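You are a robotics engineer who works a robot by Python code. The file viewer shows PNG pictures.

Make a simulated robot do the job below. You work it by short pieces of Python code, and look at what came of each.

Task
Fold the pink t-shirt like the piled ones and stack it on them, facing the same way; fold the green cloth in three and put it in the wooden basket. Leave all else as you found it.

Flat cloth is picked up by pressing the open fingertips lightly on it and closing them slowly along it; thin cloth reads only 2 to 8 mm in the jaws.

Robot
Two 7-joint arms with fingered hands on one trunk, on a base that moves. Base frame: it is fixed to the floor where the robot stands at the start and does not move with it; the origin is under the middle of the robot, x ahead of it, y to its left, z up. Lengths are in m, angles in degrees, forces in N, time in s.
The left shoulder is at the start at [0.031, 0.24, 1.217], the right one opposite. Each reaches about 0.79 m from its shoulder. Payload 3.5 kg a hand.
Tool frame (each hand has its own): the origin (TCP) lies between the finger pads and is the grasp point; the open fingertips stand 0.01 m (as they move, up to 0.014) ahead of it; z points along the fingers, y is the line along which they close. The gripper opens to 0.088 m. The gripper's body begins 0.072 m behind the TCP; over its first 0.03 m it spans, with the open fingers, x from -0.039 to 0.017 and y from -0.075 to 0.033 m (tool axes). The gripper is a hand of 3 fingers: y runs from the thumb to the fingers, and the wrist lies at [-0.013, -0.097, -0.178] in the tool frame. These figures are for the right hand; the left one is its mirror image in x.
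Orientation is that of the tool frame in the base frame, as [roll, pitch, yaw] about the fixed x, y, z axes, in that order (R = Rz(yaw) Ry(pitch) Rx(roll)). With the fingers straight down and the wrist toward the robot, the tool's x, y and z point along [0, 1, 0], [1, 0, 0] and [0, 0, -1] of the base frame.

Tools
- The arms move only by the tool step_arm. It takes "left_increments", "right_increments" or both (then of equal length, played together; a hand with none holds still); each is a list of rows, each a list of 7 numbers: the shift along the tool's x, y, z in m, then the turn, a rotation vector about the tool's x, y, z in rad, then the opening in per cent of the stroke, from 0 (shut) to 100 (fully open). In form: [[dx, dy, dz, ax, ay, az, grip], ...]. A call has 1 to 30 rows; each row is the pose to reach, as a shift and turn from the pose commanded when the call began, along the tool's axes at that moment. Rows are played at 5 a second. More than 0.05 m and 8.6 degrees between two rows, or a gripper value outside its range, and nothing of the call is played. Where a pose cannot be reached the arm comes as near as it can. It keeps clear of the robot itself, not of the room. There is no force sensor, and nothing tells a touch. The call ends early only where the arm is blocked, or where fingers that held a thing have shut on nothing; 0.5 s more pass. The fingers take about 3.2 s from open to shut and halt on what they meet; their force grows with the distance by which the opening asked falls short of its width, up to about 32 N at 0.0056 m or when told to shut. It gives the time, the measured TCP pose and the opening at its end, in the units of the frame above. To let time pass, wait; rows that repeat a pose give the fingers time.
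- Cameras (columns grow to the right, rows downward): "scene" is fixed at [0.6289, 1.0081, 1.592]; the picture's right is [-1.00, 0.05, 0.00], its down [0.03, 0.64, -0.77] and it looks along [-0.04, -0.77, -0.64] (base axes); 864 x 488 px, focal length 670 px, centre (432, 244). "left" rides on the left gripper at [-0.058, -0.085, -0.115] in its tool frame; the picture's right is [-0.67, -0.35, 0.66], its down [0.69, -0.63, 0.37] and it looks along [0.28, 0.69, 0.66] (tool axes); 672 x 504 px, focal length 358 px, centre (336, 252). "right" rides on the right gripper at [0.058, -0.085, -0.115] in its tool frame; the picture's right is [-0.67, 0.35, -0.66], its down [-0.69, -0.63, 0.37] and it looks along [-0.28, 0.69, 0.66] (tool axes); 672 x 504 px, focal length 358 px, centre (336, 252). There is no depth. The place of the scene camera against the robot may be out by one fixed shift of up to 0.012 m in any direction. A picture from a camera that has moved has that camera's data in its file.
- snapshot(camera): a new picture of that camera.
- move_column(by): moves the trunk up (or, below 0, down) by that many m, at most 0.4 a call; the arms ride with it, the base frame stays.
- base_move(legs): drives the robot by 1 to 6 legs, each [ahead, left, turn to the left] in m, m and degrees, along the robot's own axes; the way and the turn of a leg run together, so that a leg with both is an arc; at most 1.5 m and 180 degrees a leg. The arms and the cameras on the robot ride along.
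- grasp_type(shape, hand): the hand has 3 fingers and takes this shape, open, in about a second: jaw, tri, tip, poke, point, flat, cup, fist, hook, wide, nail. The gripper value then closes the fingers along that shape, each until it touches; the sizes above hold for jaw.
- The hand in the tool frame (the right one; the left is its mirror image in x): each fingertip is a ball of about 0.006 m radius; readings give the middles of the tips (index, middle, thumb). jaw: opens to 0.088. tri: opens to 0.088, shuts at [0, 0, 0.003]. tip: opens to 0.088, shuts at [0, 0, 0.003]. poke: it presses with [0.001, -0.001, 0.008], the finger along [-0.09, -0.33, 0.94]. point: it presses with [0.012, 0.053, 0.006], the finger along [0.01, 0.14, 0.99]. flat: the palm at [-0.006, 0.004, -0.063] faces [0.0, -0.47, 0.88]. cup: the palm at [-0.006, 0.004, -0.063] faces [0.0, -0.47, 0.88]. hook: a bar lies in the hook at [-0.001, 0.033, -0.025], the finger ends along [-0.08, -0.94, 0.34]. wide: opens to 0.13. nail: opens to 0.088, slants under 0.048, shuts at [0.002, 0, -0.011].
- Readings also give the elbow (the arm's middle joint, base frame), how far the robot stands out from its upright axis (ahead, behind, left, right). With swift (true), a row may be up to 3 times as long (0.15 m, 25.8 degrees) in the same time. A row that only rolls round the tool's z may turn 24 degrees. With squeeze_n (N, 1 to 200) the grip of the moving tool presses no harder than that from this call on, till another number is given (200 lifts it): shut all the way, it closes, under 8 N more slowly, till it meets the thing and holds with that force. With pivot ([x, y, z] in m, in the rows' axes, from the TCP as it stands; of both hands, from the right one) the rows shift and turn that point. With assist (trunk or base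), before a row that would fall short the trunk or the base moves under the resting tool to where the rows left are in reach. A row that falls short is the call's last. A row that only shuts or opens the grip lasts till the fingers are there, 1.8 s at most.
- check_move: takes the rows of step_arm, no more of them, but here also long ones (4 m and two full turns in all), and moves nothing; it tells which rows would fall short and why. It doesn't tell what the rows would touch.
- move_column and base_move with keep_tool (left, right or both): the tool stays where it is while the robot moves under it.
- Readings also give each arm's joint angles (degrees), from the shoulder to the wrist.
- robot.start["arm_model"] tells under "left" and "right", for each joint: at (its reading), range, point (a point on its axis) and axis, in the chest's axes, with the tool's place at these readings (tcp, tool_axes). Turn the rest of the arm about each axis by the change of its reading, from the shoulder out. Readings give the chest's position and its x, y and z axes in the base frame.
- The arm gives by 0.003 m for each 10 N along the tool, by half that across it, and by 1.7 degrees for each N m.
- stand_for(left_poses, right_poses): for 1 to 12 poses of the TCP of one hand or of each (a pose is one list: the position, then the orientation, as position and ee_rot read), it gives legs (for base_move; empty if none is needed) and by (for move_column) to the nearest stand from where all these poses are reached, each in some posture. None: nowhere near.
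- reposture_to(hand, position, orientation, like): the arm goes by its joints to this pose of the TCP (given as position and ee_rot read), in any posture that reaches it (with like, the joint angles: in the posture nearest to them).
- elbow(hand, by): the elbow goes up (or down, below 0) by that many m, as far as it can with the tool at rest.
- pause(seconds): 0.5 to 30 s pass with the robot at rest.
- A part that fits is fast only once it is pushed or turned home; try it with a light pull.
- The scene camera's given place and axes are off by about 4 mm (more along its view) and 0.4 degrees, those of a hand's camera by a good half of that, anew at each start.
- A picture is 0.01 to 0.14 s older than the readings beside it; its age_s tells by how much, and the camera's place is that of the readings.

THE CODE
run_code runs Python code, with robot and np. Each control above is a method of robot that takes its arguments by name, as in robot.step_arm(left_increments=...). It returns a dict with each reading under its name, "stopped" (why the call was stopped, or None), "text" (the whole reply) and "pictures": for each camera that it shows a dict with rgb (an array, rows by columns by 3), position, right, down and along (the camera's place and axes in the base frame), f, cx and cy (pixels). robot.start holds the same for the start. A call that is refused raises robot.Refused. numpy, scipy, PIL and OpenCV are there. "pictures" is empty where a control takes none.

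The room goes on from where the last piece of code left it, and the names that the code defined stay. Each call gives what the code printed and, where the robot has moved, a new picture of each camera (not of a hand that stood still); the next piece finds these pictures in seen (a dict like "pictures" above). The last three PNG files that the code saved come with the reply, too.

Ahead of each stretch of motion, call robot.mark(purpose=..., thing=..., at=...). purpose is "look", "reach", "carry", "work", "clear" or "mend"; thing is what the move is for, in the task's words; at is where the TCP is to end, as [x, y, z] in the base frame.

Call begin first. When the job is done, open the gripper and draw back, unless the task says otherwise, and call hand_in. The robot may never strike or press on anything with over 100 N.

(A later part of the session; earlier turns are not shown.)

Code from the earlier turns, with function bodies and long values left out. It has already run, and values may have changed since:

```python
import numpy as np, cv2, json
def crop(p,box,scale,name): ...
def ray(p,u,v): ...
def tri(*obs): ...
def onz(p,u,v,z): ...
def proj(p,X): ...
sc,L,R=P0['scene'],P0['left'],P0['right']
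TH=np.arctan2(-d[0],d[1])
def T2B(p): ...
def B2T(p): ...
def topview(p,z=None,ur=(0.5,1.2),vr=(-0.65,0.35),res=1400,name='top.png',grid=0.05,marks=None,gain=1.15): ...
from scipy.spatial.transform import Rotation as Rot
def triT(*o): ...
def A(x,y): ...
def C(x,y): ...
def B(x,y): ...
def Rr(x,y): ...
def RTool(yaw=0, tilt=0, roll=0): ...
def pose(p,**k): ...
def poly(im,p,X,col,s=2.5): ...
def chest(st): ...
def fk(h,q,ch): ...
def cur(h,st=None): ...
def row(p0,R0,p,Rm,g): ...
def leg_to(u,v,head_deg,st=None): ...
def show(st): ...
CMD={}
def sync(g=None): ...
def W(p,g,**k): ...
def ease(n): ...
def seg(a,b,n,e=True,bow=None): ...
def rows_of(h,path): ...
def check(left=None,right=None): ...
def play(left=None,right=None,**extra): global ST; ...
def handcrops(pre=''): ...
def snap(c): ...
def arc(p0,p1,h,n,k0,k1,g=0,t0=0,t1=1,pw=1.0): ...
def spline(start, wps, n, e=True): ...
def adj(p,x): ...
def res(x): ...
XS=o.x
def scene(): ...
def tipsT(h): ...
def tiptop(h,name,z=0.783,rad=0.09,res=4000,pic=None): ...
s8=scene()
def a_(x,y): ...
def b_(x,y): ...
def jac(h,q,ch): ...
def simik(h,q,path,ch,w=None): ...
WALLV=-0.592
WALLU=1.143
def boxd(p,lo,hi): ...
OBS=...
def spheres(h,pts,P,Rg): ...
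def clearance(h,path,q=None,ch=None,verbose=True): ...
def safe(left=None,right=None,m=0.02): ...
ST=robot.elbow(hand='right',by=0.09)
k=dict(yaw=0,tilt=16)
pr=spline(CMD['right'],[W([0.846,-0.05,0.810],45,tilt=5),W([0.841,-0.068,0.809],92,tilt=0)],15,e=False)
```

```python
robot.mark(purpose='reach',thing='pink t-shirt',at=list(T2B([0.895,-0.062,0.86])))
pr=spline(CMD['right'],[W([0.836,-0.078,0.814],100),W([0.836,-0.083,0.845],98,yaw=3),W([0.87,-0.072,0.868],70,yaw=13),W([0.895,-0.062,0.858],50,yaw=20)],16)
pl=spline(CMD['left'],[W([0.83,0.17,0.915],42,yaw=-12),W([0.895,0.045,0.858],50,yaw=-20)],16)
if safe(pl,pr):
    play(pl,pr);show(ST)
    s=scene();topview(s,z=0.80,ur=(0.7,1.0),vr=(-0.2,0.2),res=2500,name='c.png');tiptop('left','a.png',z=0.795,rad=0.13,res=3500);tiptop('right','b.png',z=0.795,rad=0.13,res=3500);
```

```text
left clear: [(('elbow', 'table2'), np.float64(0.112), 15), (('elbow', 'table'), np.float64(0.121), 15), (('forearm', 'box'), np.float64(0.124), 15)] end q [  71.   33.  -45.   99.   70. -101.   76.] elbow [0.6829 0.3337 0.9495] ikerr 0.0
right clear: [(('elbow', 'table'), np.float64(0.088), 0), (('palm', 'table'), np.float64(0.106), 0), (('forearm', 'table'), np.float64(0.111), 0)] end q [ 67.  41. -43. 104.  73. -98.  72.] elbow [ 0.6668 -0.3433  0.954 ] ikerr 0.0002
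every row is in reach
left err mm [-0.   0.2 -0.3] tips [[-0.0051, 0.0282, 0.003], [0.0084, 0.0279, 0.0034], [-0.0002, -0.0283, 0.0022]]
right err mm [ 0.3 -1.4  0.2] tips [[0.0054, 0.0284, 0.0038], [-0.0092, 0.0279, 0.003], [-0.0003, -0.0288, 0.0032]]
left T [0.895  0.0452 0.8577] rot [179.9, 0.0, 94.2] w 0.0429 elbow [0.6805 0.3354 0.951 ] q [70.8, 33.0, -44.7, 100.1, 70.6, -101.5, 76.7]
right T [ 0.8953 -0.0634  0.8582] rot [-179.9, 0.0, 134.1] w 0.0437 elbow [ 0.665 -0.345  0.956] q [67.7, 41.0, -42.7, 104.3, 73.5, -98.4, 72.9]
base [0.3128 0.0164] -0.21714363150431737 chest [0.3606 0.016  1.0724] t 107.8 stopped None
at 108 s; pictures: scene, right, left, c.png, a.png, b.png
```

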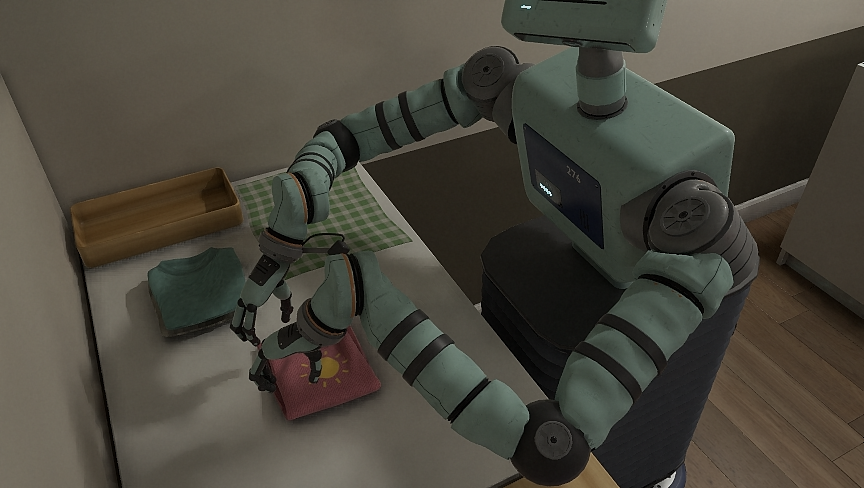

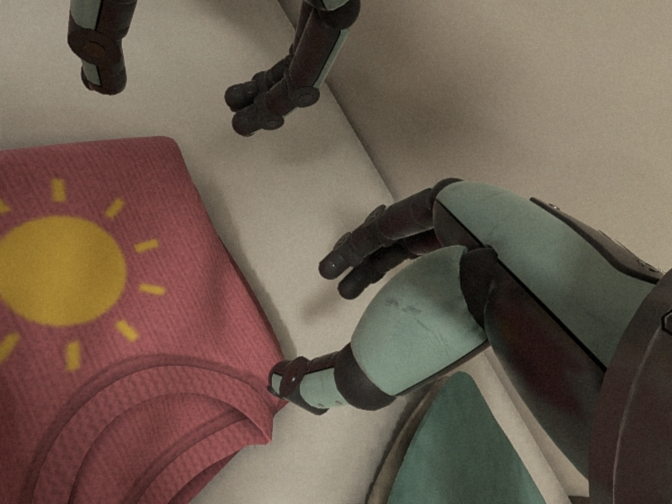

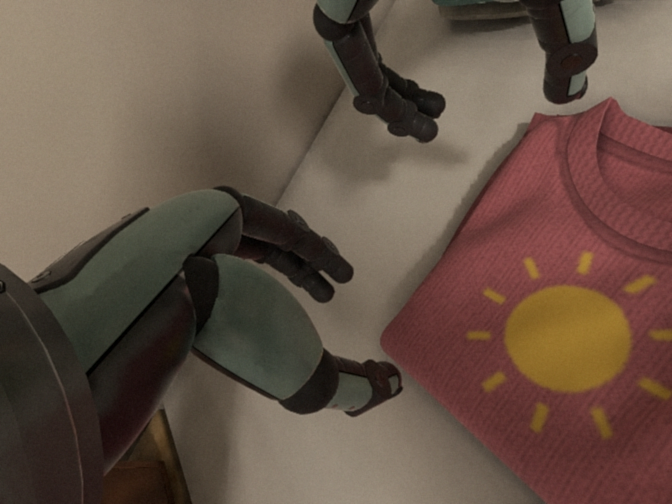

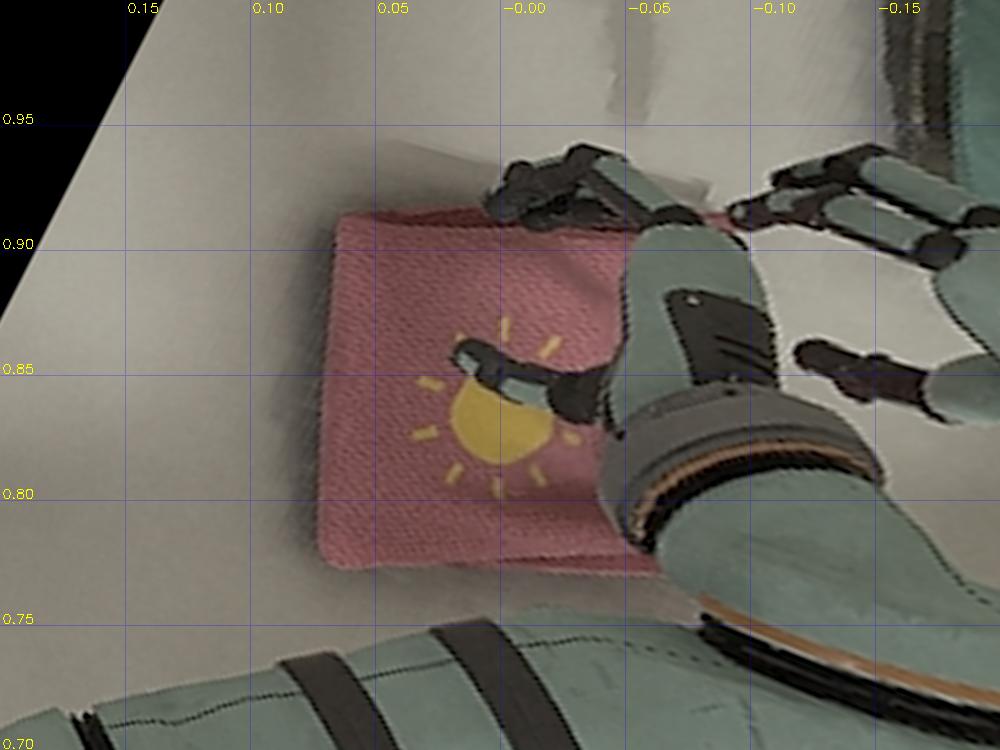

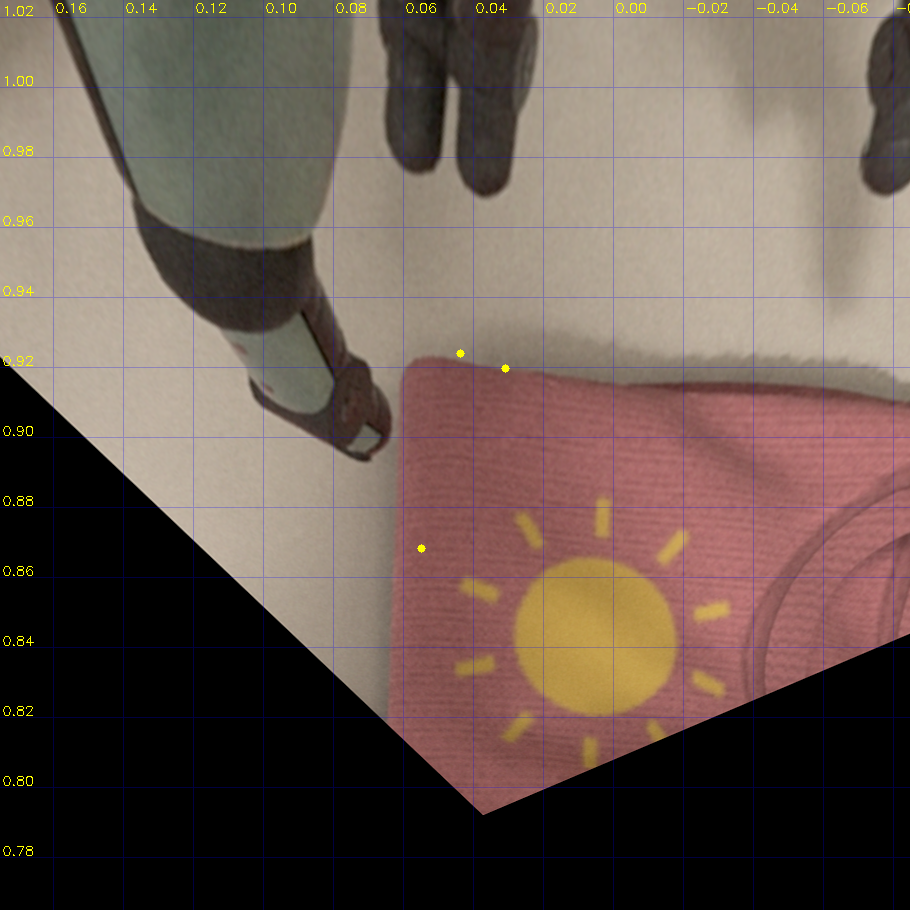

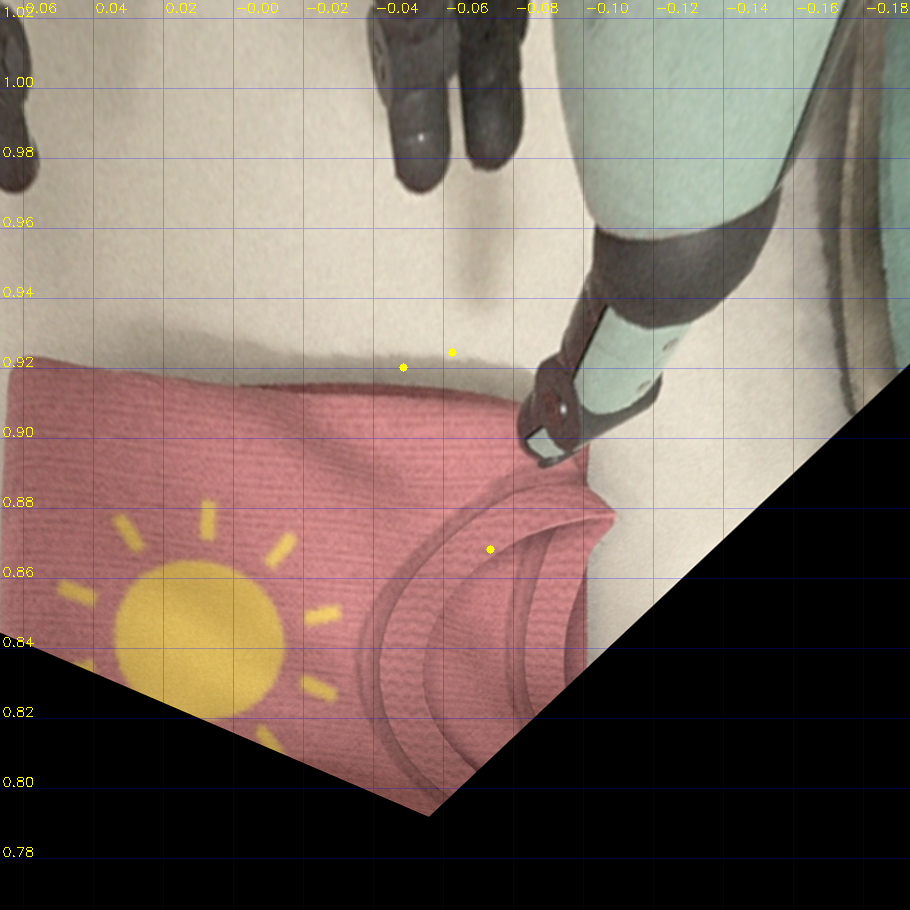

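```python
L9,R9=seen['left'],seen['right']
print('ray far',triT((L9,478,335),(R9,116,207)))
print('ray far-neck',triT((L9,494,296),(R9,147,247)))
print('ray far-fold',triT((L9,493,381),(R9,58,190)))
print('ray neck',triT((L9,585,262),(R9,127,330)))
print('corner',triT((L9,381,340),(R9,174,138)))
print('neck tip',triT((L9,612,97),(R9,270,444)))
print('collar',triT((L9,590,215),(R9,180,359)))
s=scene()
print('hem far',B2T(onz(s8,257.5,345,0.787)),'fold far',B2T(onz(s,288,417,0.797)),'fold near',B2T(onz(s,381,387,0.797)))
a=adj(sc,XS)
print('pile',[triT((a,*A(*p)[1:]),C(*q))[0] for p,q in [((607,163),(620,115)),((303,247),(478,162)),((740,168),(640,160)),((228,312),(405,220)),((335,640),(195,610)),((470,335),(430,300))]])
topview(a,z=0.812,ur=(0.8,1.1),vr=(-0.42,-0.1),res=2500,name='a.png',grid=0.02);
```

```text
ray far (array([0.8659, 0.0234, 0.813 ]), array([0., 0.]))
ray far-neck (array([0.8721, 0.004 , 0.8053]), array([0.0003, 0.0003]))
ray far-fold (array([0.8501, 0.0362, 0.8133]), array([0.0005, 0.0005]))
ray neck (array([ 0.8472, -0.0258,  0.8045]), array([0.0004, 0.0004]))
corner (array([0.9129, 0.0541, 0.8086]), array([0.001, 0.001]))
neck tip (array([ 0.8771, -0.1093,  0.797 ]), array([0.0006, 0.0006]))
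collar (array([ 0.859 , -0.0484,  0.7991]), array([0.0015, 0.0015]))
hem far [ 0.9124 -0.1045  0.787 ] fold far [0.9117 0.0561 0.797 ] fold near [0.7743 0.0676 0.797 ]
pile [array([ 0.925 , -0.3499,  0.8096]), array([ 1.013 , -0.3509,  0.811 ]), array([ 0.8901, -0.3267,  0.8113]), array([ 1.037 , -0.3298,  0.8141]), array([ 1.0329, -0.1843,  0.8143]), array([ 0.9771, -0.2905,  0.8132])]
at 108 s; pictures: a.png
```

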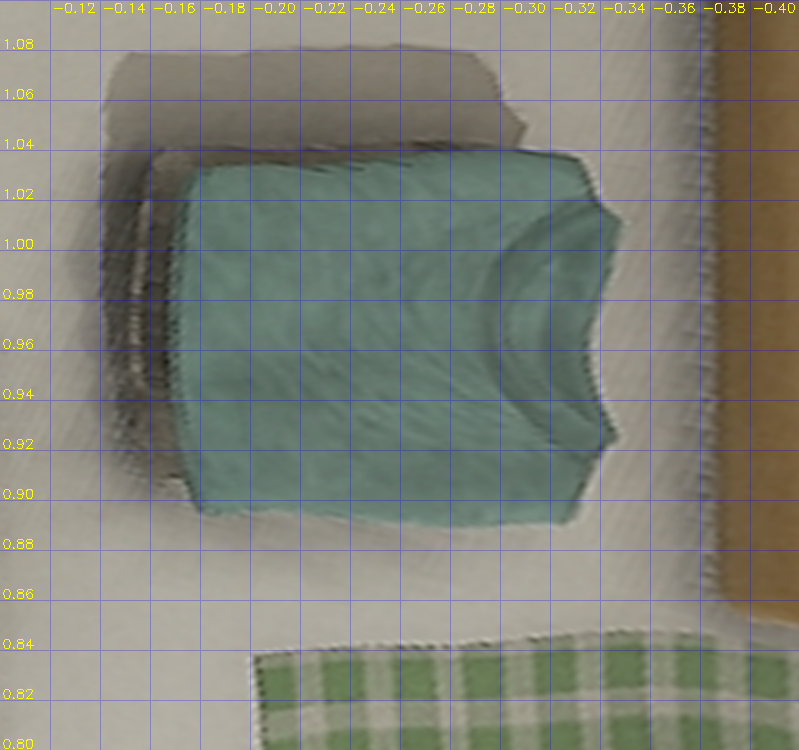

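```python
robot.mark(purpose='reach',thing='pink t-shirt',at=list(T2B([0.893,-0.066,0.79])))
def dvec(y): return np.array([np.cos(np.radians(y)),np.sin(np.radians(y)),0])
pL=np.array([0.901,0.038,0.792]);pR=np.array([0.900,-0.066,0.792])
pl=spline(CMD['left'],[W(pL+[0.001,0,0.03],46,yaw=-20,tilt=-7),W(pL,46,yaw=-20,tilt=-8)],8)
pr=spline(CMD['right'],[W(pR+[0.001,0,0.03],46,yaw=20,tilt=-7),W(pR,46,yaw=20,tilt=-8)],8)
gl=W(pL-0.011*dvec(-20)-[0,0,0.0035],0,yaw=-20,tilt=-4);gr=W(pR-0.011*dvec(20)-[0,0,0.0035],0,yaw=20,tilt=-4)
pl+=[pl[-1]]+seg(pl[-1],gl,11,e=False)+[gl,gl];pr+=[pr[-1]]+seg(pr[-1],gr,11,e=False)+[gr,gr]
if safe(pl,pr):
    play(pl,pr,squeeze_n=15);show(ST)
    s=scene();crop(s,(220,280,420,450),5,'c.png')
```

```text
left clear: [(('elbow', 'table2'), np.float64(0.084), 19), (('palm', 'table'), np.float64(0.088), 19), (('elbow', 'table'), np.float64(0.092), 21)] end q [ 66.  30. -48.  94.  65. -95.  72.] elbow [0.6711 0.3254 0.9218] ikerr 0.0003
right clear: [(('palm', 'pile'), np.float64(0.084), 19), (('elbow', 'table'), np.float64(0.085), 21), (('flange', 'pile'), np.float64(0.087), 21)] end q [ 62.  39. -46.  99.  68. -92.  68.] elbow [ 0.6528 -0.3428  0.9248] ikerr 0.0003
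every row is in reach
left err mm [ 0.9 -0.6  5. ] tips [[-0.0062, 0.0122, 0.0035], [0.0094, 0.011, 0.003], [-0.002, -0.0049, -0.0002]]
right err mm [ 0.3 -0.1  3.9] tips [[0.0048, 0.0104, 0.0032], [-0.0094, 0.0092, 0.0028], [0.002, -0.006, 0.0015]]
left T [0.8916 0.0412 0.7935] rot [-176.2, -0.1, 94.5] w 0.0107 elbow [0.6702 0.3247 0.925 ] q [66.7, 29.7, -48.0, 93.9, 65.3, -95.7, 72.9]
right T [ 0.8899 -0.0699  0.7924] rot [-176.1, -0.1, 134.2] w 0.0096 elbow [ 0.6514 -0.3434  0.928 ] q [62.5, 38.9, -45.4, 99.5, 68.3, -92.3, 68.0]
base [0.3128 0.0164] -0.21714363150431737 chest [0.3584 0.0161 1.0727] t 112.3 stopped None
at 112 s; pictures: scene, right, left, c.png
```

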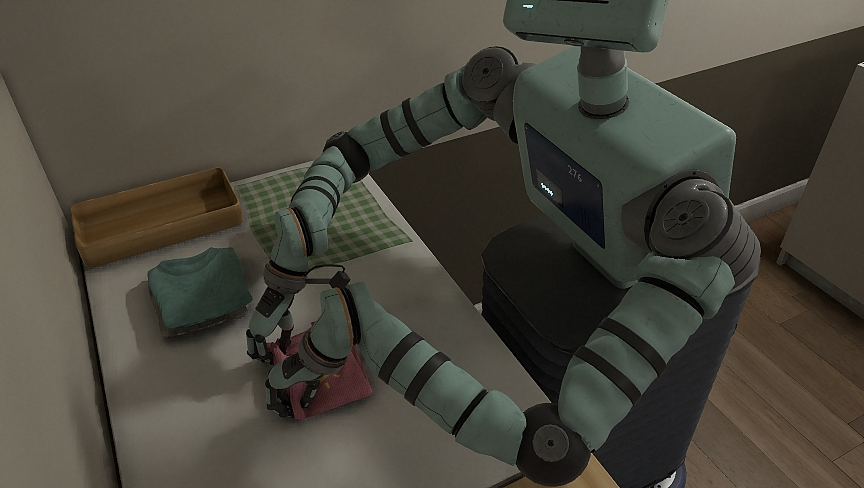

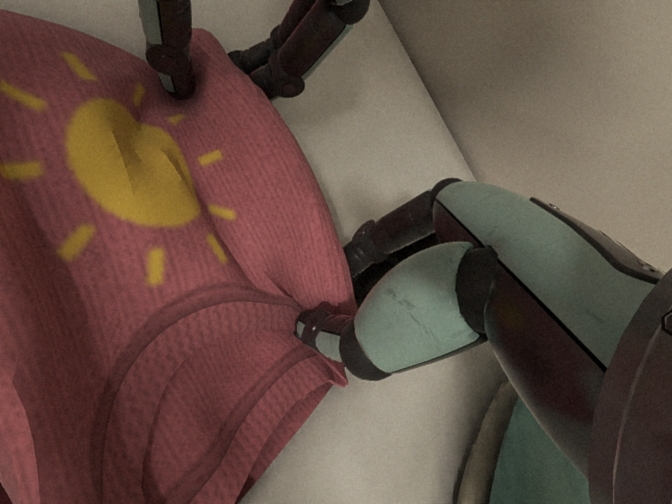

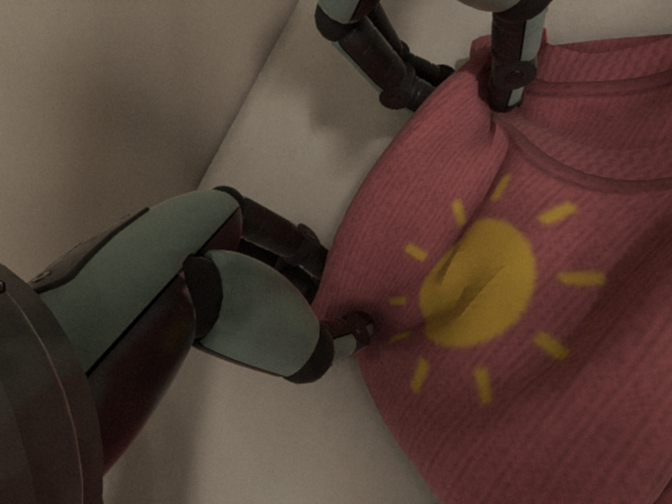

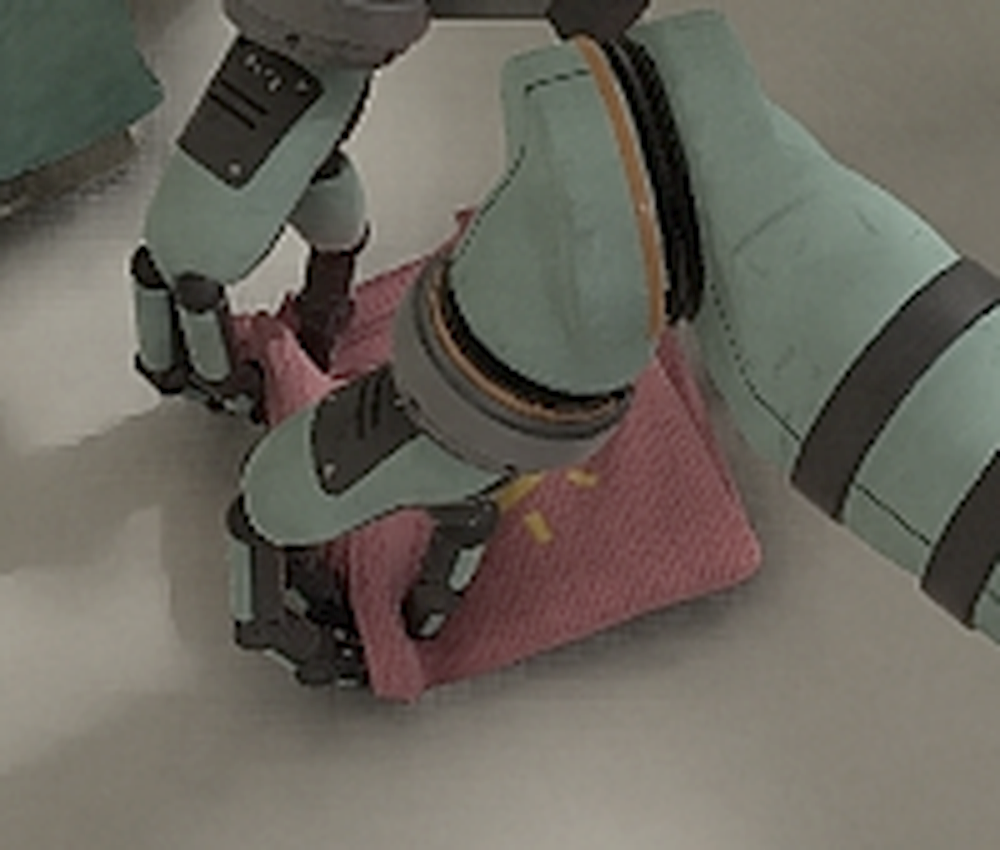

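```python
a=adj(sc,XS)
def plane(p,q1,q2):
    o,d1=ray(p,*q1);_,d2=ray(p,*q2);n=np.cross(d1,d2);n/=np.linalg.norm(n);return B2T(n),n@o
n1,c1=plane(a,(362,163.5),(712,68));n2,c2=plane(R,(342,280),(335,500))
for u in (0.3,0.6): print('wainscot',np.linalg.solve(np.array([n1[1:],n2[1:]]),[c1-n1[0]*u,c2-n2[0]*u]))
print('skirting foot',B2T(onz(a,490,322,0)),B2T(onz(a,615,277,0)))
print('table right edge',B2T(onz(a,351,151,0.781)),B2T(onz(R,359,272,0.781)),'front',B2T(onz(a,581,442,0.781)),B2T(onz(R,0,107,0.781)))
s=scene()
im=topview(s,z=0.74,ur=(0.1,0.7),vr=(-0.35,0.35),res=1400,name='a.png',gain=2.2)
```

```text
wainscot [-0.6011  0.727 ]
wainscot [-0.5959  0.7303]
skirting foot [ 0.1438 -0.6042 -0.    ] [-0.3524 -0.5903  0.    ]
table right edge [ 0.5661 -0.5809  0.781 ] [ 0.5617 -0.5834  0.781 ] front [0.5616 0.2687 0.781 ] [ 0.5605 -0.1864  0.781 ]
at 115 s; pictures: a.png
```

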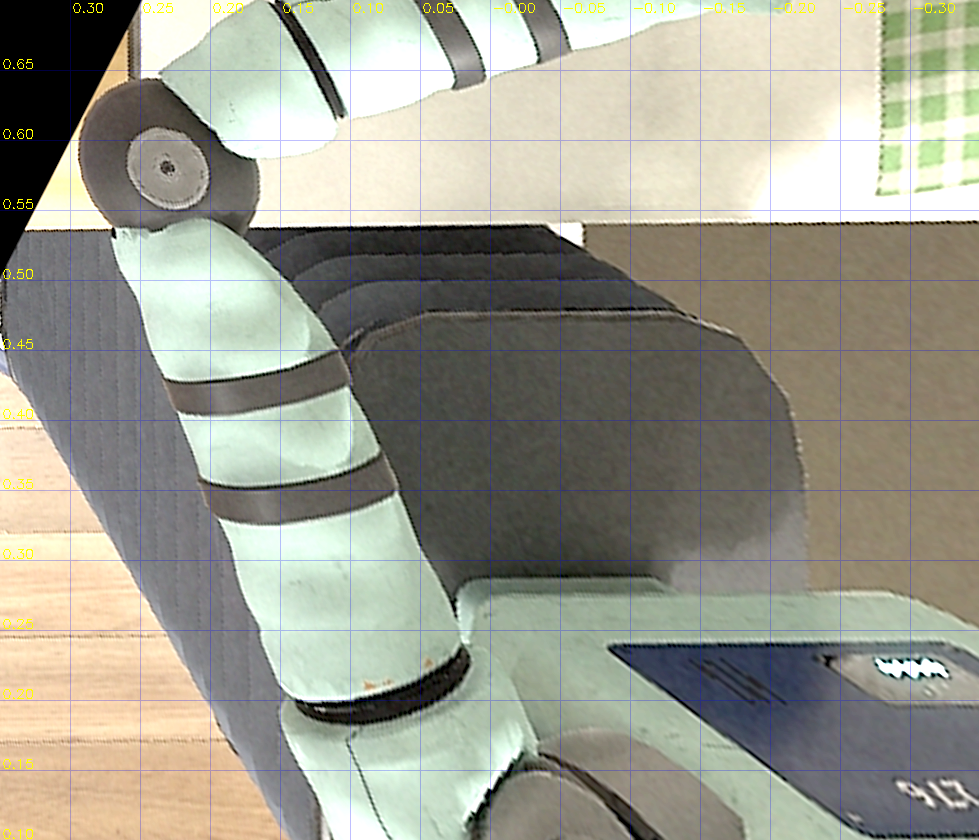

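```python
WALLV=-0.594
def base_T(st=None):
    st=st or ST;x,y,h=st['robot x, y, heading'];b=B2T([x,y,0]);return b[0],b[1],h-np.degrees(TH)
def moved(u,v,hd,ch=None,b0=None):
    u0,v0,h0=b0 or base_T();c,Rc=ch or chest(ST)
    Rz=Rot.from_euler('z',hd-h0,degrees=True).as_matrix()
    f=lambda p: T2B([u,v,0])+Rz@(p-T2B([u0,v0,0]))
    return (f(c),Rz@Rc),f,Rz
liftL=spline(CMD['left'],[W([0.888,0.041,0.83],0,yaw=-20,tilt=0),W([0.872,0.041,0.918],0,yaw=-20,tilt=8)],12)
liftR=spline(CMD['right'],[W([0.887,-0.07,0.83],0,yaw=20,tilt=0),W([0.871,-0.07,0.918],0,yaw=20,tilt=8)],12)
_,oL=clearance('left',liftL);_,oR=clearance('right',liftR)
DV=-0.238
def layp(h,start):
    v=(0.041 if h=='left' else -0.07)+DV;y=-20 if h=='left' else 20
    a=spline(start,[W([0.872,v,0.922],0,yaw=y,tilt=8)],10)
    b=spline(a[-1],[W([0.93,v,0.905],0,yaw=y,tilt=10),W([0.98,v,0.865],0,yaw=y,tilt=8),W([1.002,v,0.832],0,yaw=y,tilt=5)],14)
    c=spline(b[-1],[W([1.035,v,0.835],50,yaw=y,tilt=5),W([1.03,v,0.88],50,yaw=y,tilt=10)],6)
    return a+b+c
for tgt in [(0.308,-0.10,-10),(0.31,-0.12,-7),(0.308,-0.08,-12)]:
    ch,f,Rz=moved(*tgt);print(tgt,'ride')
    for h,o,lp in (('left',oL,liftL),('right',oR,liftR)):
        st=(f(lp[-1][0]),Rz@lp[-1][1],0);print(B2T(st[0]))
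        clearance(h,[st]+layp(h,st),q=o[-1][0],ch=ch)
    print('keep')
    for h,o,lp in (('left',oL,liftL),('right',oR,liftR)):
        q=o[-1][0];b0=np.array(base_T())
        for t in np.linspace(0.1,1,10): q=simik(h,q,[lp[-1]],moved(*(b0+(np.array(tgt)-b0)*t))[0])[-1][0]
        clearance(h,[lp[-1]]+layp(h,lp[-1]),q=q,ch=ch)
```

```text
left clear: [(('elbow', 'table2'), np.float64(0.086), 0), (('palm', 'table'), np.float64(0.094), 0), (('elbow', 'table'), np.float64(0.095), 0)] end q [  72.   35.  -42.  111.   71. -107.   85.] elbow [0.6841 0.3449 0.9647] ikerr 0.0003
right clear: [(('elbow', 'table'), np.float64(0.088), 0), (('palm', 'pile'), np.float64(0.089), 0), (('flange', 'pile'), np.float64(0.092), 0)] end q [  68.   46.  -39.  116.   74. -101.   79.] elbow [ 0.66   -0.369   0.9723] ikerr 0.0003
(0.308, -0.1, -10) ride
[ 0.8633 -0.1708  0.918 ]
left clear: [(('palm', 'pile'), np.float64(0.088), 24), (('flange', 'pile'), np.float64(0.093), 24), (('cam', 'pile'), np.float64(0.104), 24)] end q [ 83.  24. -47.  63.  55. -76.  63.] elbow [0.7423 0.0831 0.9953] ikerr 0.0003
[ 0.8434 -0.28    0.918 ]
right clear: [(('elbow', 'wallR'), np.float64(-0.013), 10), (('forearm', 'wallR'), np.float64(0.052), 10), (('upper', 'wallR'), np.float64(0.055), 10)] end q [ 80.  28. -36.  56.  71. -66.  20.] elbow [ 0.6452 -0.4467  0.9893] ikerr 0.0003
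keep
left clear: [(('palm', 'pile'), np.float64(0.088), 24), (('flange', 'pile'), np.float64(0.093), 24), (('cam', 'pile'), np.float64(0.104), 24)] end q [ 84.  25. -48.  63.  55. -75.  63.] elbow [0.743  0.0841 0.9974] ikerr 0.0003
right clear: [(('elbow', 'wallR'), np.float64(-0.015), 10), (('forearm', 'wallR'), np.float64(0.051), 10), (('upper', 'wallR'), np.float64(0.054), 10)] end q [ 80.  29. -36.  56.  72. -66.  20.] elbow [ 0.6452 -0.4476  0.9906] ikerr 0.0003
(0.31, -0.12, -7) ride
[ 0.8682 -0.1617  0.918 ]
left clear: [(('palm', 'pile'), np.float64(0.088), 24), (('flange', 'pile'), np.float64(0.093), 24), (('cam', 'pile'), np.float64(0.104), 24)] end q [ 84.  22. -47.  62.  55. -74.  60.] elbow [0.7336 0.0762 0.9956] ikerr 0.0003
[ 0.8541 -0.2718  0.918 ]
right clear: [(('elbow', 'wallR'), np.float64(-0.028), 10), (('upper', 'wallR'), np.float64(0.04), 10), (('forearm', 'wallR'), np.float64(0.042), 10)] end q [ 77.  32. -36.  63.  70. -68.  27.] elbow [ 0.655  -0.4696  0.9812] ikerr 0.0002
keep
left clear: [(('palm', 'pile'), np.float64(0.088), 24), (('flange', 'pile'), np.float64(0.093), 24), (('cam', 'pile'), np.float64(0.104), 24)] end q [ 84.  23. -48.  62.  56. -74.  61.] elbow [0.7342 0.077  0.9974] ikerr 0.0003
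right clear: [(('elbow', 'wallR'), np.float64(-0.03), 10), (('upper', 'wallR'), np.float64(0.039), 10), (('forearm', 'wallR'), np.float64(0.041), 10)] end q [ 77.  32. -36.  63.  70. -68.  27.] elbow [ 0.6551 -0.4704  0.9823] ikerr 0.0002
(0.308, -0.08, -12) ride
[ 0.8605 -0.1702  0.918 ]
left clear: [(('palm', 'pile'), np.float64(0.088), 24), (('flange', 'pile'), np.float64(0.093), 24), (('cam', 'pile'), np.float64(0.104), 24)] end q [ 84.  24. -47.  63.  54. -76.  65.] elbow [0.749  0.0884 0.9969] ikerr 0.0003
[ 0.8368 -0.2786  0.918 ]
right clear: [(('elbow', 'wallR'), np.float64(0.001), 10), (('forearm', 'wallR'), np.float64(0.061), 10), (('upper', 'wallR'), np.float64(0.07), 10)] end q [ 82.  26. -35.  51.  73. -65.  15.] elbow [ 0.6389 -0.4271  0.9954] ikerr 0.0003
keep
left clear: [(('palm', 'pile'), np.float64(0.088), 24), (('flange', 'pile'), np.float64(0.093), 24), (('cam', 'pile'), np.float64(0.104), 24)] end q [ 84.  25. -48.  63.  55. -76.  65.] elbow [0.7497 0.0894 0.9992] ikerr 0.0003
right clear: [(('elbow', 'wallR'), np.float64(-0.001), 10), (('forearm', 'wallR'), np.float64(0.06), 10), (('upper', 'wallR'), np.float64(0.069), 10)] end q [ 82.  27. -36.  51.  74. -64.  15.] elbow [ 0.6389 -0.428   0.9965] ikerr 0.0002
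at 115 s; pictures: none, as the robot has not moved
```

```python
robot.mark(purpose='carry',thing='pink t-shirt',at=list(T2B([1.0,-0.25,0.83])))
liftL=spline(CMD['left'],[W([0.892,0.041,0.83],0,yaw=-20,tilt=0),W([0.905,0.041,0.94],0,yaw=-20,tilt=0)],14)
liftR=spline(CMD['right'],[W([0.891,-0.07,0.83],0,yaw=20,tilt=0),W([0.904,-0.07,0.94],0,yaw=20,tilt=0)],14)
if safe(liftL,liftR):
    play(liftL,liftR);show(ST)
    s=scene();crop(s,(200,220,420,450),4.5,'a.png')
```

```text
left clear: [(('elbow', 'table2'), np.float64(0.086), 0), (('palm', 'table'), np.float64(0.094), 0), (('elbow', 'table'), np.float64(0.095), 0)] end q [  81.   33.  -41.   96.   82. -110.   79.] elbow [0.703  0.3213 0.9999] ikerr 0.0002
right clear: [(('elbow', 'table'), np.float64(0.088), 0), (('palm', 'pile'), np.float64(0.089), 0), (('flange', 'pile'), np.float64(0.091), 0)] end q [  77.   44.  -40.  102.   86. -105.   74.] elbow [ 0.6847 -0.3437  1.0052] ikerr 0.0003
every row is in reach
left err mm [ 0.3  0.1 -0.3] tips [[-0.0053, 0.0097, 0.0025], [0.0097, 0.0091, 0.0031], [-0.0018, -0.0064, 0.0013]]
right err mm [ 0.2 -0.7  0.8] tips [[0.0057, 0.0108, 0.0039], [-0.0094, 0.0092, 0.0028], [0.002, -0.006, 0.0015]]
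left T [0.9053 0.0411 0.9397] rot [-179.8, 0.0, 94.4] w 0.0092 elbow [0.7024 0.3233 1.003 ] q [81.0, 33.7, -41.5, 97.1, 83.0, -110.3, 80.1]
right T [ 0.9042 -0.0707  0.9408] rot [179.8, 0.0, 134.1] w 0.0085 elbow [ 0.6838 -0.347   1.009 ] q [77.5, 44.4, -40.2, 102.9, 86.5, -105.5, 75.4]
base [0.3128 0.0164] -0.21714363150431737 chest [0.3607 0.016  1.0724] t 119.0 stopped None
at 119 s; pictures: scene, right, left, a.png
```

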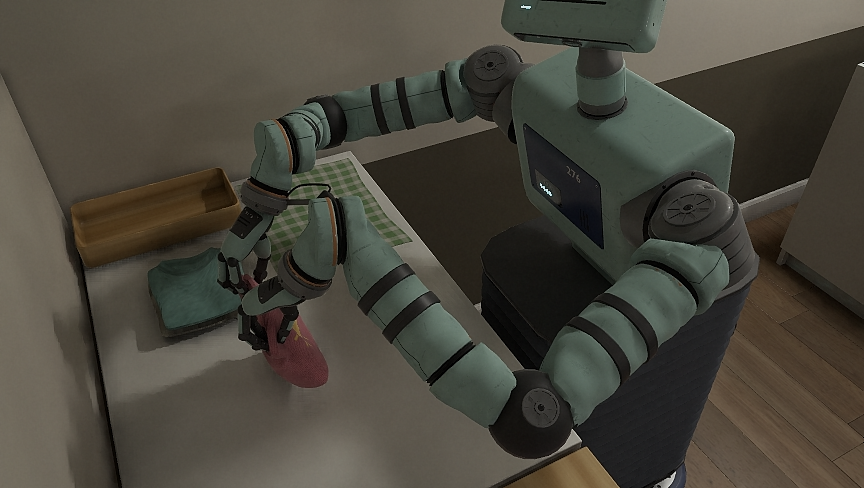

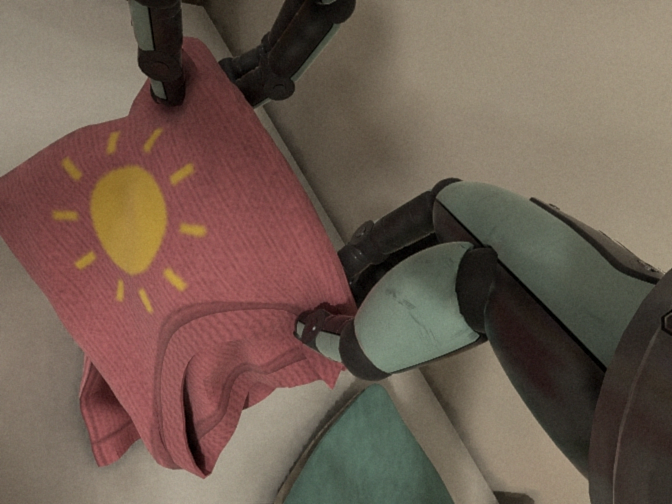

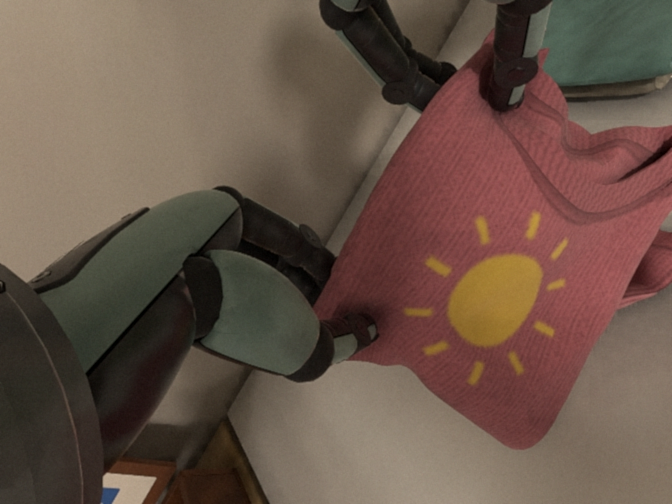

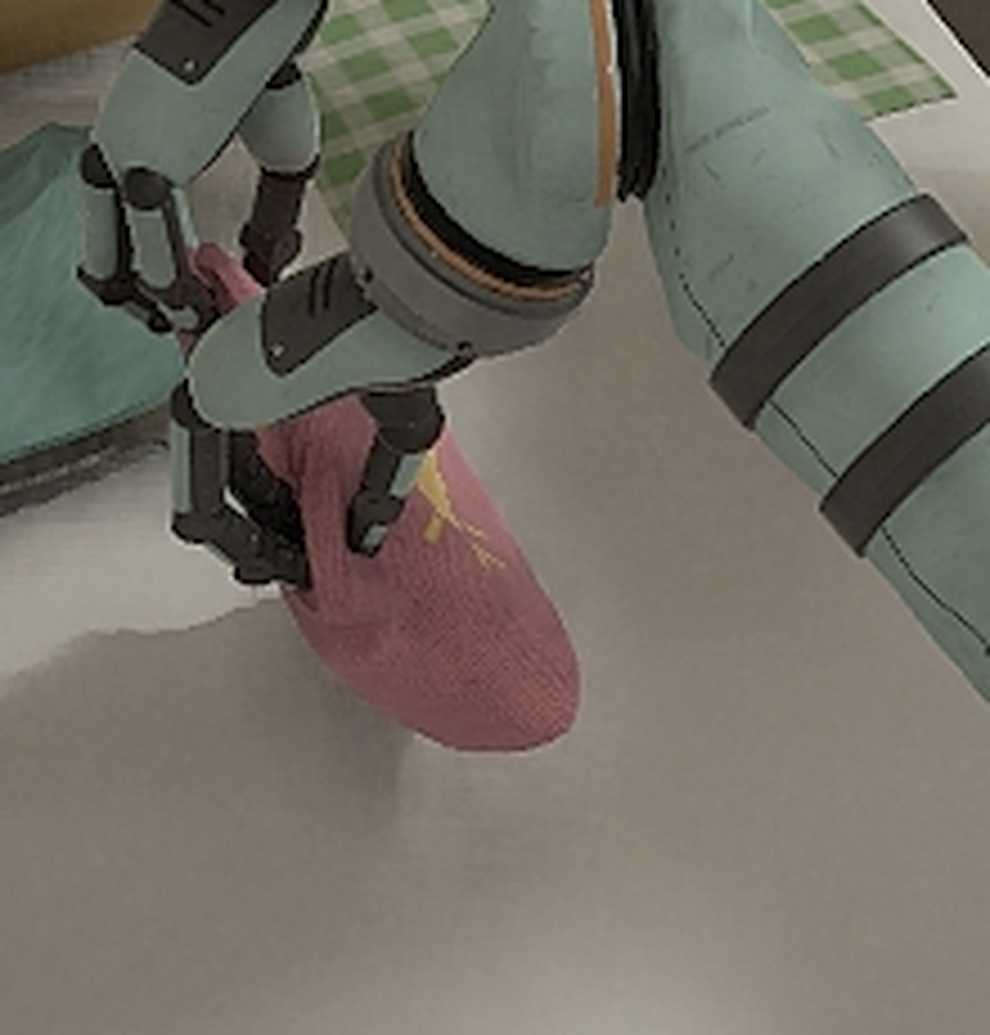

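```python
La,Ra=seen['left'],seen['right']
print('fold near corner',triT((La,522,448),(s,324,383)))
print('hem near corner',triT((Ra,100,466),(La,672,285)))
print('ray near',triT((La,545,329),(Ra,66,215)),triT((La,516,362),(Ra,71,168)))
print('collar',triT((La,580,222),(Ra,163,325)))
def layp(h,start):
    v=(0.041 if h=='left' else -0.07)+DV;y=-20 if h=='left' else 20
    a=spline(start,[W([0.925,v,0.938],0,yaw=y,tilt=-2)],8)
    b=spline(a[-1],[W([0.955,v,0.905],0,yaw=y,tilt=2),W([0.985,v,0.862],0,yaw=y,tilt=5),W([1.002,v,0.832],0,yaw=y,tilt=5)],14)
    c=spline(b[-1],[W([1.035,v,0.835],50,yaw=y,tilt=5),W([1.03,v,0.88],50,yaw=y,tilt=10)],6)
    return a+b+c
for tgt in [(0.308,-0.10,-10),(0.308,-0.08,-12),(0.31,-0.085,-9),(0.31,-0.07,-10)]:
    ch,f,Rz=moved(*tgt);print(tgt,'ride')
    for h in ('left','right'):
        st=(f(CMD[h][0]),Rz@CMD[h][1],0);print(B2T(st[0]))
        c,o=clearance(h,[st]+layp(h,st),ch=ch);print('min q4',min(x[0][3] for x in o))
```

```text
fold near corner (array([0.853 , 0.0571, 0.8397]), array([0.0008, 0.0008]))
hem near corner (array([ 0.8707, -0.1201,  0.5753]), array([0.0045, 0.0045]))
ray near (array([0.8451, 0.0057, 0.9278]), array([0.0005, 0.0005])) (array([0.8489, 0.0187, 0.9323]), array([0.0036, 0.0036]))
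collar (array([ 0.8612, -0.0389,  0.9055]), array([0.0005, 0.0005]))
(0.308, -0.1, -10) ride
[ 0.8958 -0.1764  0.94  ]
left clear: [(('palm', 'pile'), np.float64(0.088), 22), (('flange', 'pile'), np.float64(0.093), 22), (('cam', 'pile'), np.float64(0.104), 22)] end q [ 83.  25. -47.  64.  55. -76.  64.] elbow [0.7445 0.0846 0.9942] ikerr 0.0003
min q4 54.04852314995635
[ 0.8759 -0.2857  0.94  ]
right clear: [(('elbow', 'wallR'), np.float64(0.016), 0), (('upper', 'wallR'), np.float64(0.075), 0), (('forearm', 'wallR'), np.float64(0.085), 4)] end q [ 79.  28. -35.  57.  71. -67.  21.] elbow [ 0.6462 -0.4479  0.9858] ikerr 0.0002
min q4 45.406613898284945
(0.308, -0.08, -12) ride
[ 0.8928 -0.1769  0.94  ]
left clear: [(('palm', 'pile'), np.float64(0.088), 22), (('flange', 'pile'), np.float64(0.093), 22), (('cam', 'pile'), np.float64(0.104), 22)] end q [ 83.  25. -48.  64.  55. -77.  66.] elbow [0.7513 0.09   0.9961] ikerr 0.0002
min q4 53.62587465908531
[ 0.8691 -0.2854  0.94  ]
right clear: [(('elbow', 'wallR'), np.float64(0.025), 0), (('upper', 'wallR'), np.float64(0.087), 0), (('palm', 'pile'), np.float64(0.087), 22)] end q [ 81.  26. -34.  52.  73. -66.  16.] elbow [ 0.6398 -0.4286  0.9917] ikerr 0.0003
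min q4 38.832850650708956
(0.31, -0.085, -9) ride
[ 0.899  -0.1512  0.94  ]
left clear: [(('palm', 'pile'), np.float64(0.088), 22), (('flange', 'pile'), np.float64(0.093), 22), (('cam', 'pile'), np.float64(0.104), 22)] end q [ 86.  21. -49.  60.  55. -75.  63.] elbow [0.7424 0.0842 1.001 ] ikerr 0.0003
min q4 48.53060704135574
[ 0.8811 -0.2607  0.94  ]
right clear: [(('elbow', 'wallR'), np.float64(0.034), 4), (('palm', 'pile'), np.float64(0.087), 22), (('forearm', 'wallR'), np.float64(0.089), 8)] end q [ 77.  31. -33.  60.  72. -68.  20.] elbow [ 0.646  -0.4443  0.9811] ikerr 0.0003
min q4 48.934629817927295
(0.31, -0.07, -10) ride
[ 0.8978 -0.1464  0.94  ]
left clear: [(('palm', 'pile'), np.float64(0.088), 22), (('flange', 'pile'), np.float64(0.093), 22), (('cam', 'pile'), np.float64(0.104), 22)] end q [ 86.  20. -49.  58.  54. -74.  64.] elbow [0.7451 0.0867 1.0038] ikerr 0.0002
min q4 46.6391967425619
[ 0.8779 -0.2557  0.94  ]
right clear: [(('elbow', 'wallR'), np.float64(0.044), 3), (('palm', 'pile'), np.float64(0.087), 22), (('flange', 'pile'), np.float64(0.093), 22)] end q [ 78.  31. -32.  57.  73. -67.  17.] elbow [ 0.6421 -0.4318  0.9837] ikerr 0.0003
min q4 45.81581260370522
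at 119 s; pictures: none, as the robot has not moved
```

```python
def ride(u,v,hd,**kw):
    global ST
    b0=base_T();lg=leg_to(u,v,hd)
    ST=robot.base_move(legs=[lg],**kw)
    if not kw.get('keep_tool'):
        _,f,Rz=moved(*base_T(),b0=b0)
        for h in CMD: CMD[h]=(f(CMD[h][0]),Rz@CMD[h][1],CMD[h][2])
    show(ST)
    for h in CMD: print(h,'cmd diff',((B2T(ST[h+'_position'])-B2T(CMD[h][0]))*1000).round(1))
ride(0.31,-0.07,-10)
s=scene();crop(s,(130,190,380,420),4.5,'a.png')
```

```text
left T [ 0.8985 -0.1464  0.9393] rot [-179.7, -0.1, 84.8] w 0.0092 elbow [0.7464 0.1676 1.003 ] q [81.0, 33.6, -41.5, 97.1, 83.0, -110.3, 80.1]
right T [ 0.8793 -0.256   0.9399] rot [179.8, -0.2, 124.6] w 0.007 elbow [ 0.6154 -0.4895  1.009 ] q [77.5, 44.4, -40.1, 102.8, 86.4, -105.4, 75.3]
base [ 0.3122 -0.0739] -9.417143631504317 chest [ 0.3576 -0.0807  1.0724] t 121.5 stopped None
left cmd diff [-2.2 -2.1 -0.7]
right cmd diff [-2.7 -2.3 -0.1]
at 122 s; pictures: scene, right, left, a.png
```

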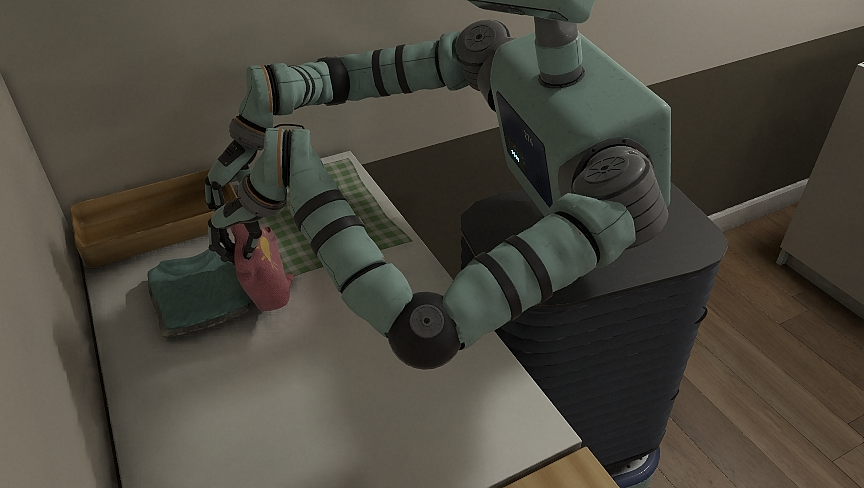

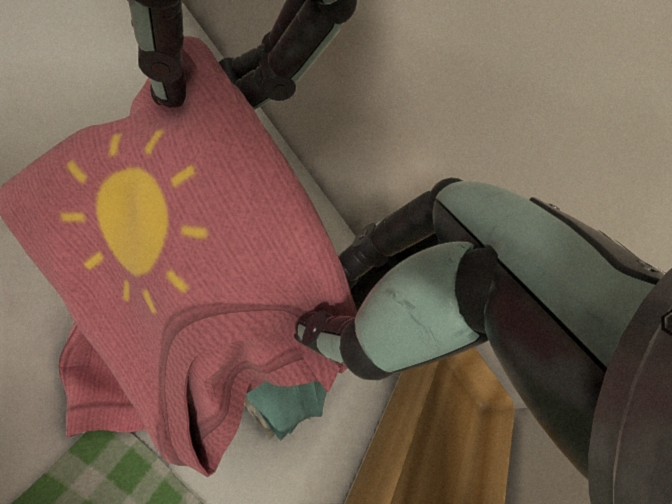

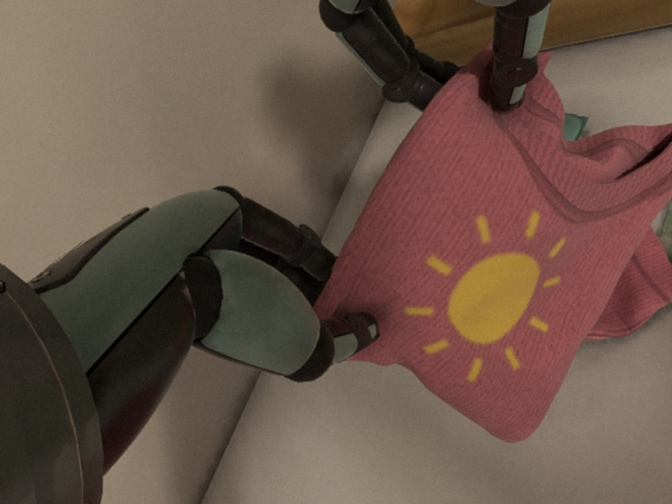

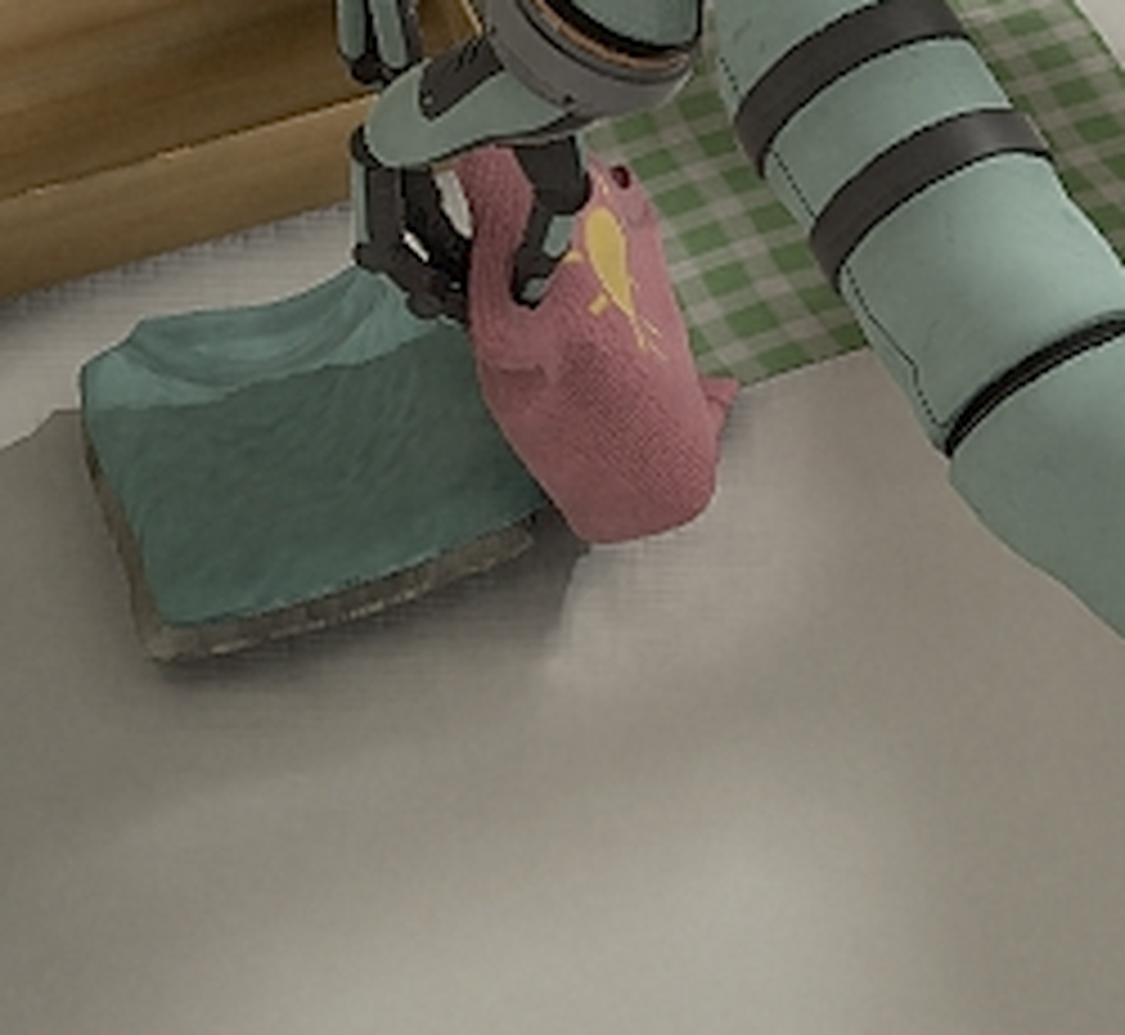

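```python
Lb,Rb=seen['left'],seen['right'];sb=s
crop(Rb,(30,290,330,504),4,'a.png');crop(Lb,(520,180,672,400),5,'b.png');crop(sb,(220,210,320,330),8,'c.png')
print(triT((Rb,67,434),(sb,294,275)))
```

```text
(array([ 0.8113, -0.2317,  0.7906]), array([0.0004, 0.0004]))
at 122 s; pictures: a.png, b.png, c.png
```

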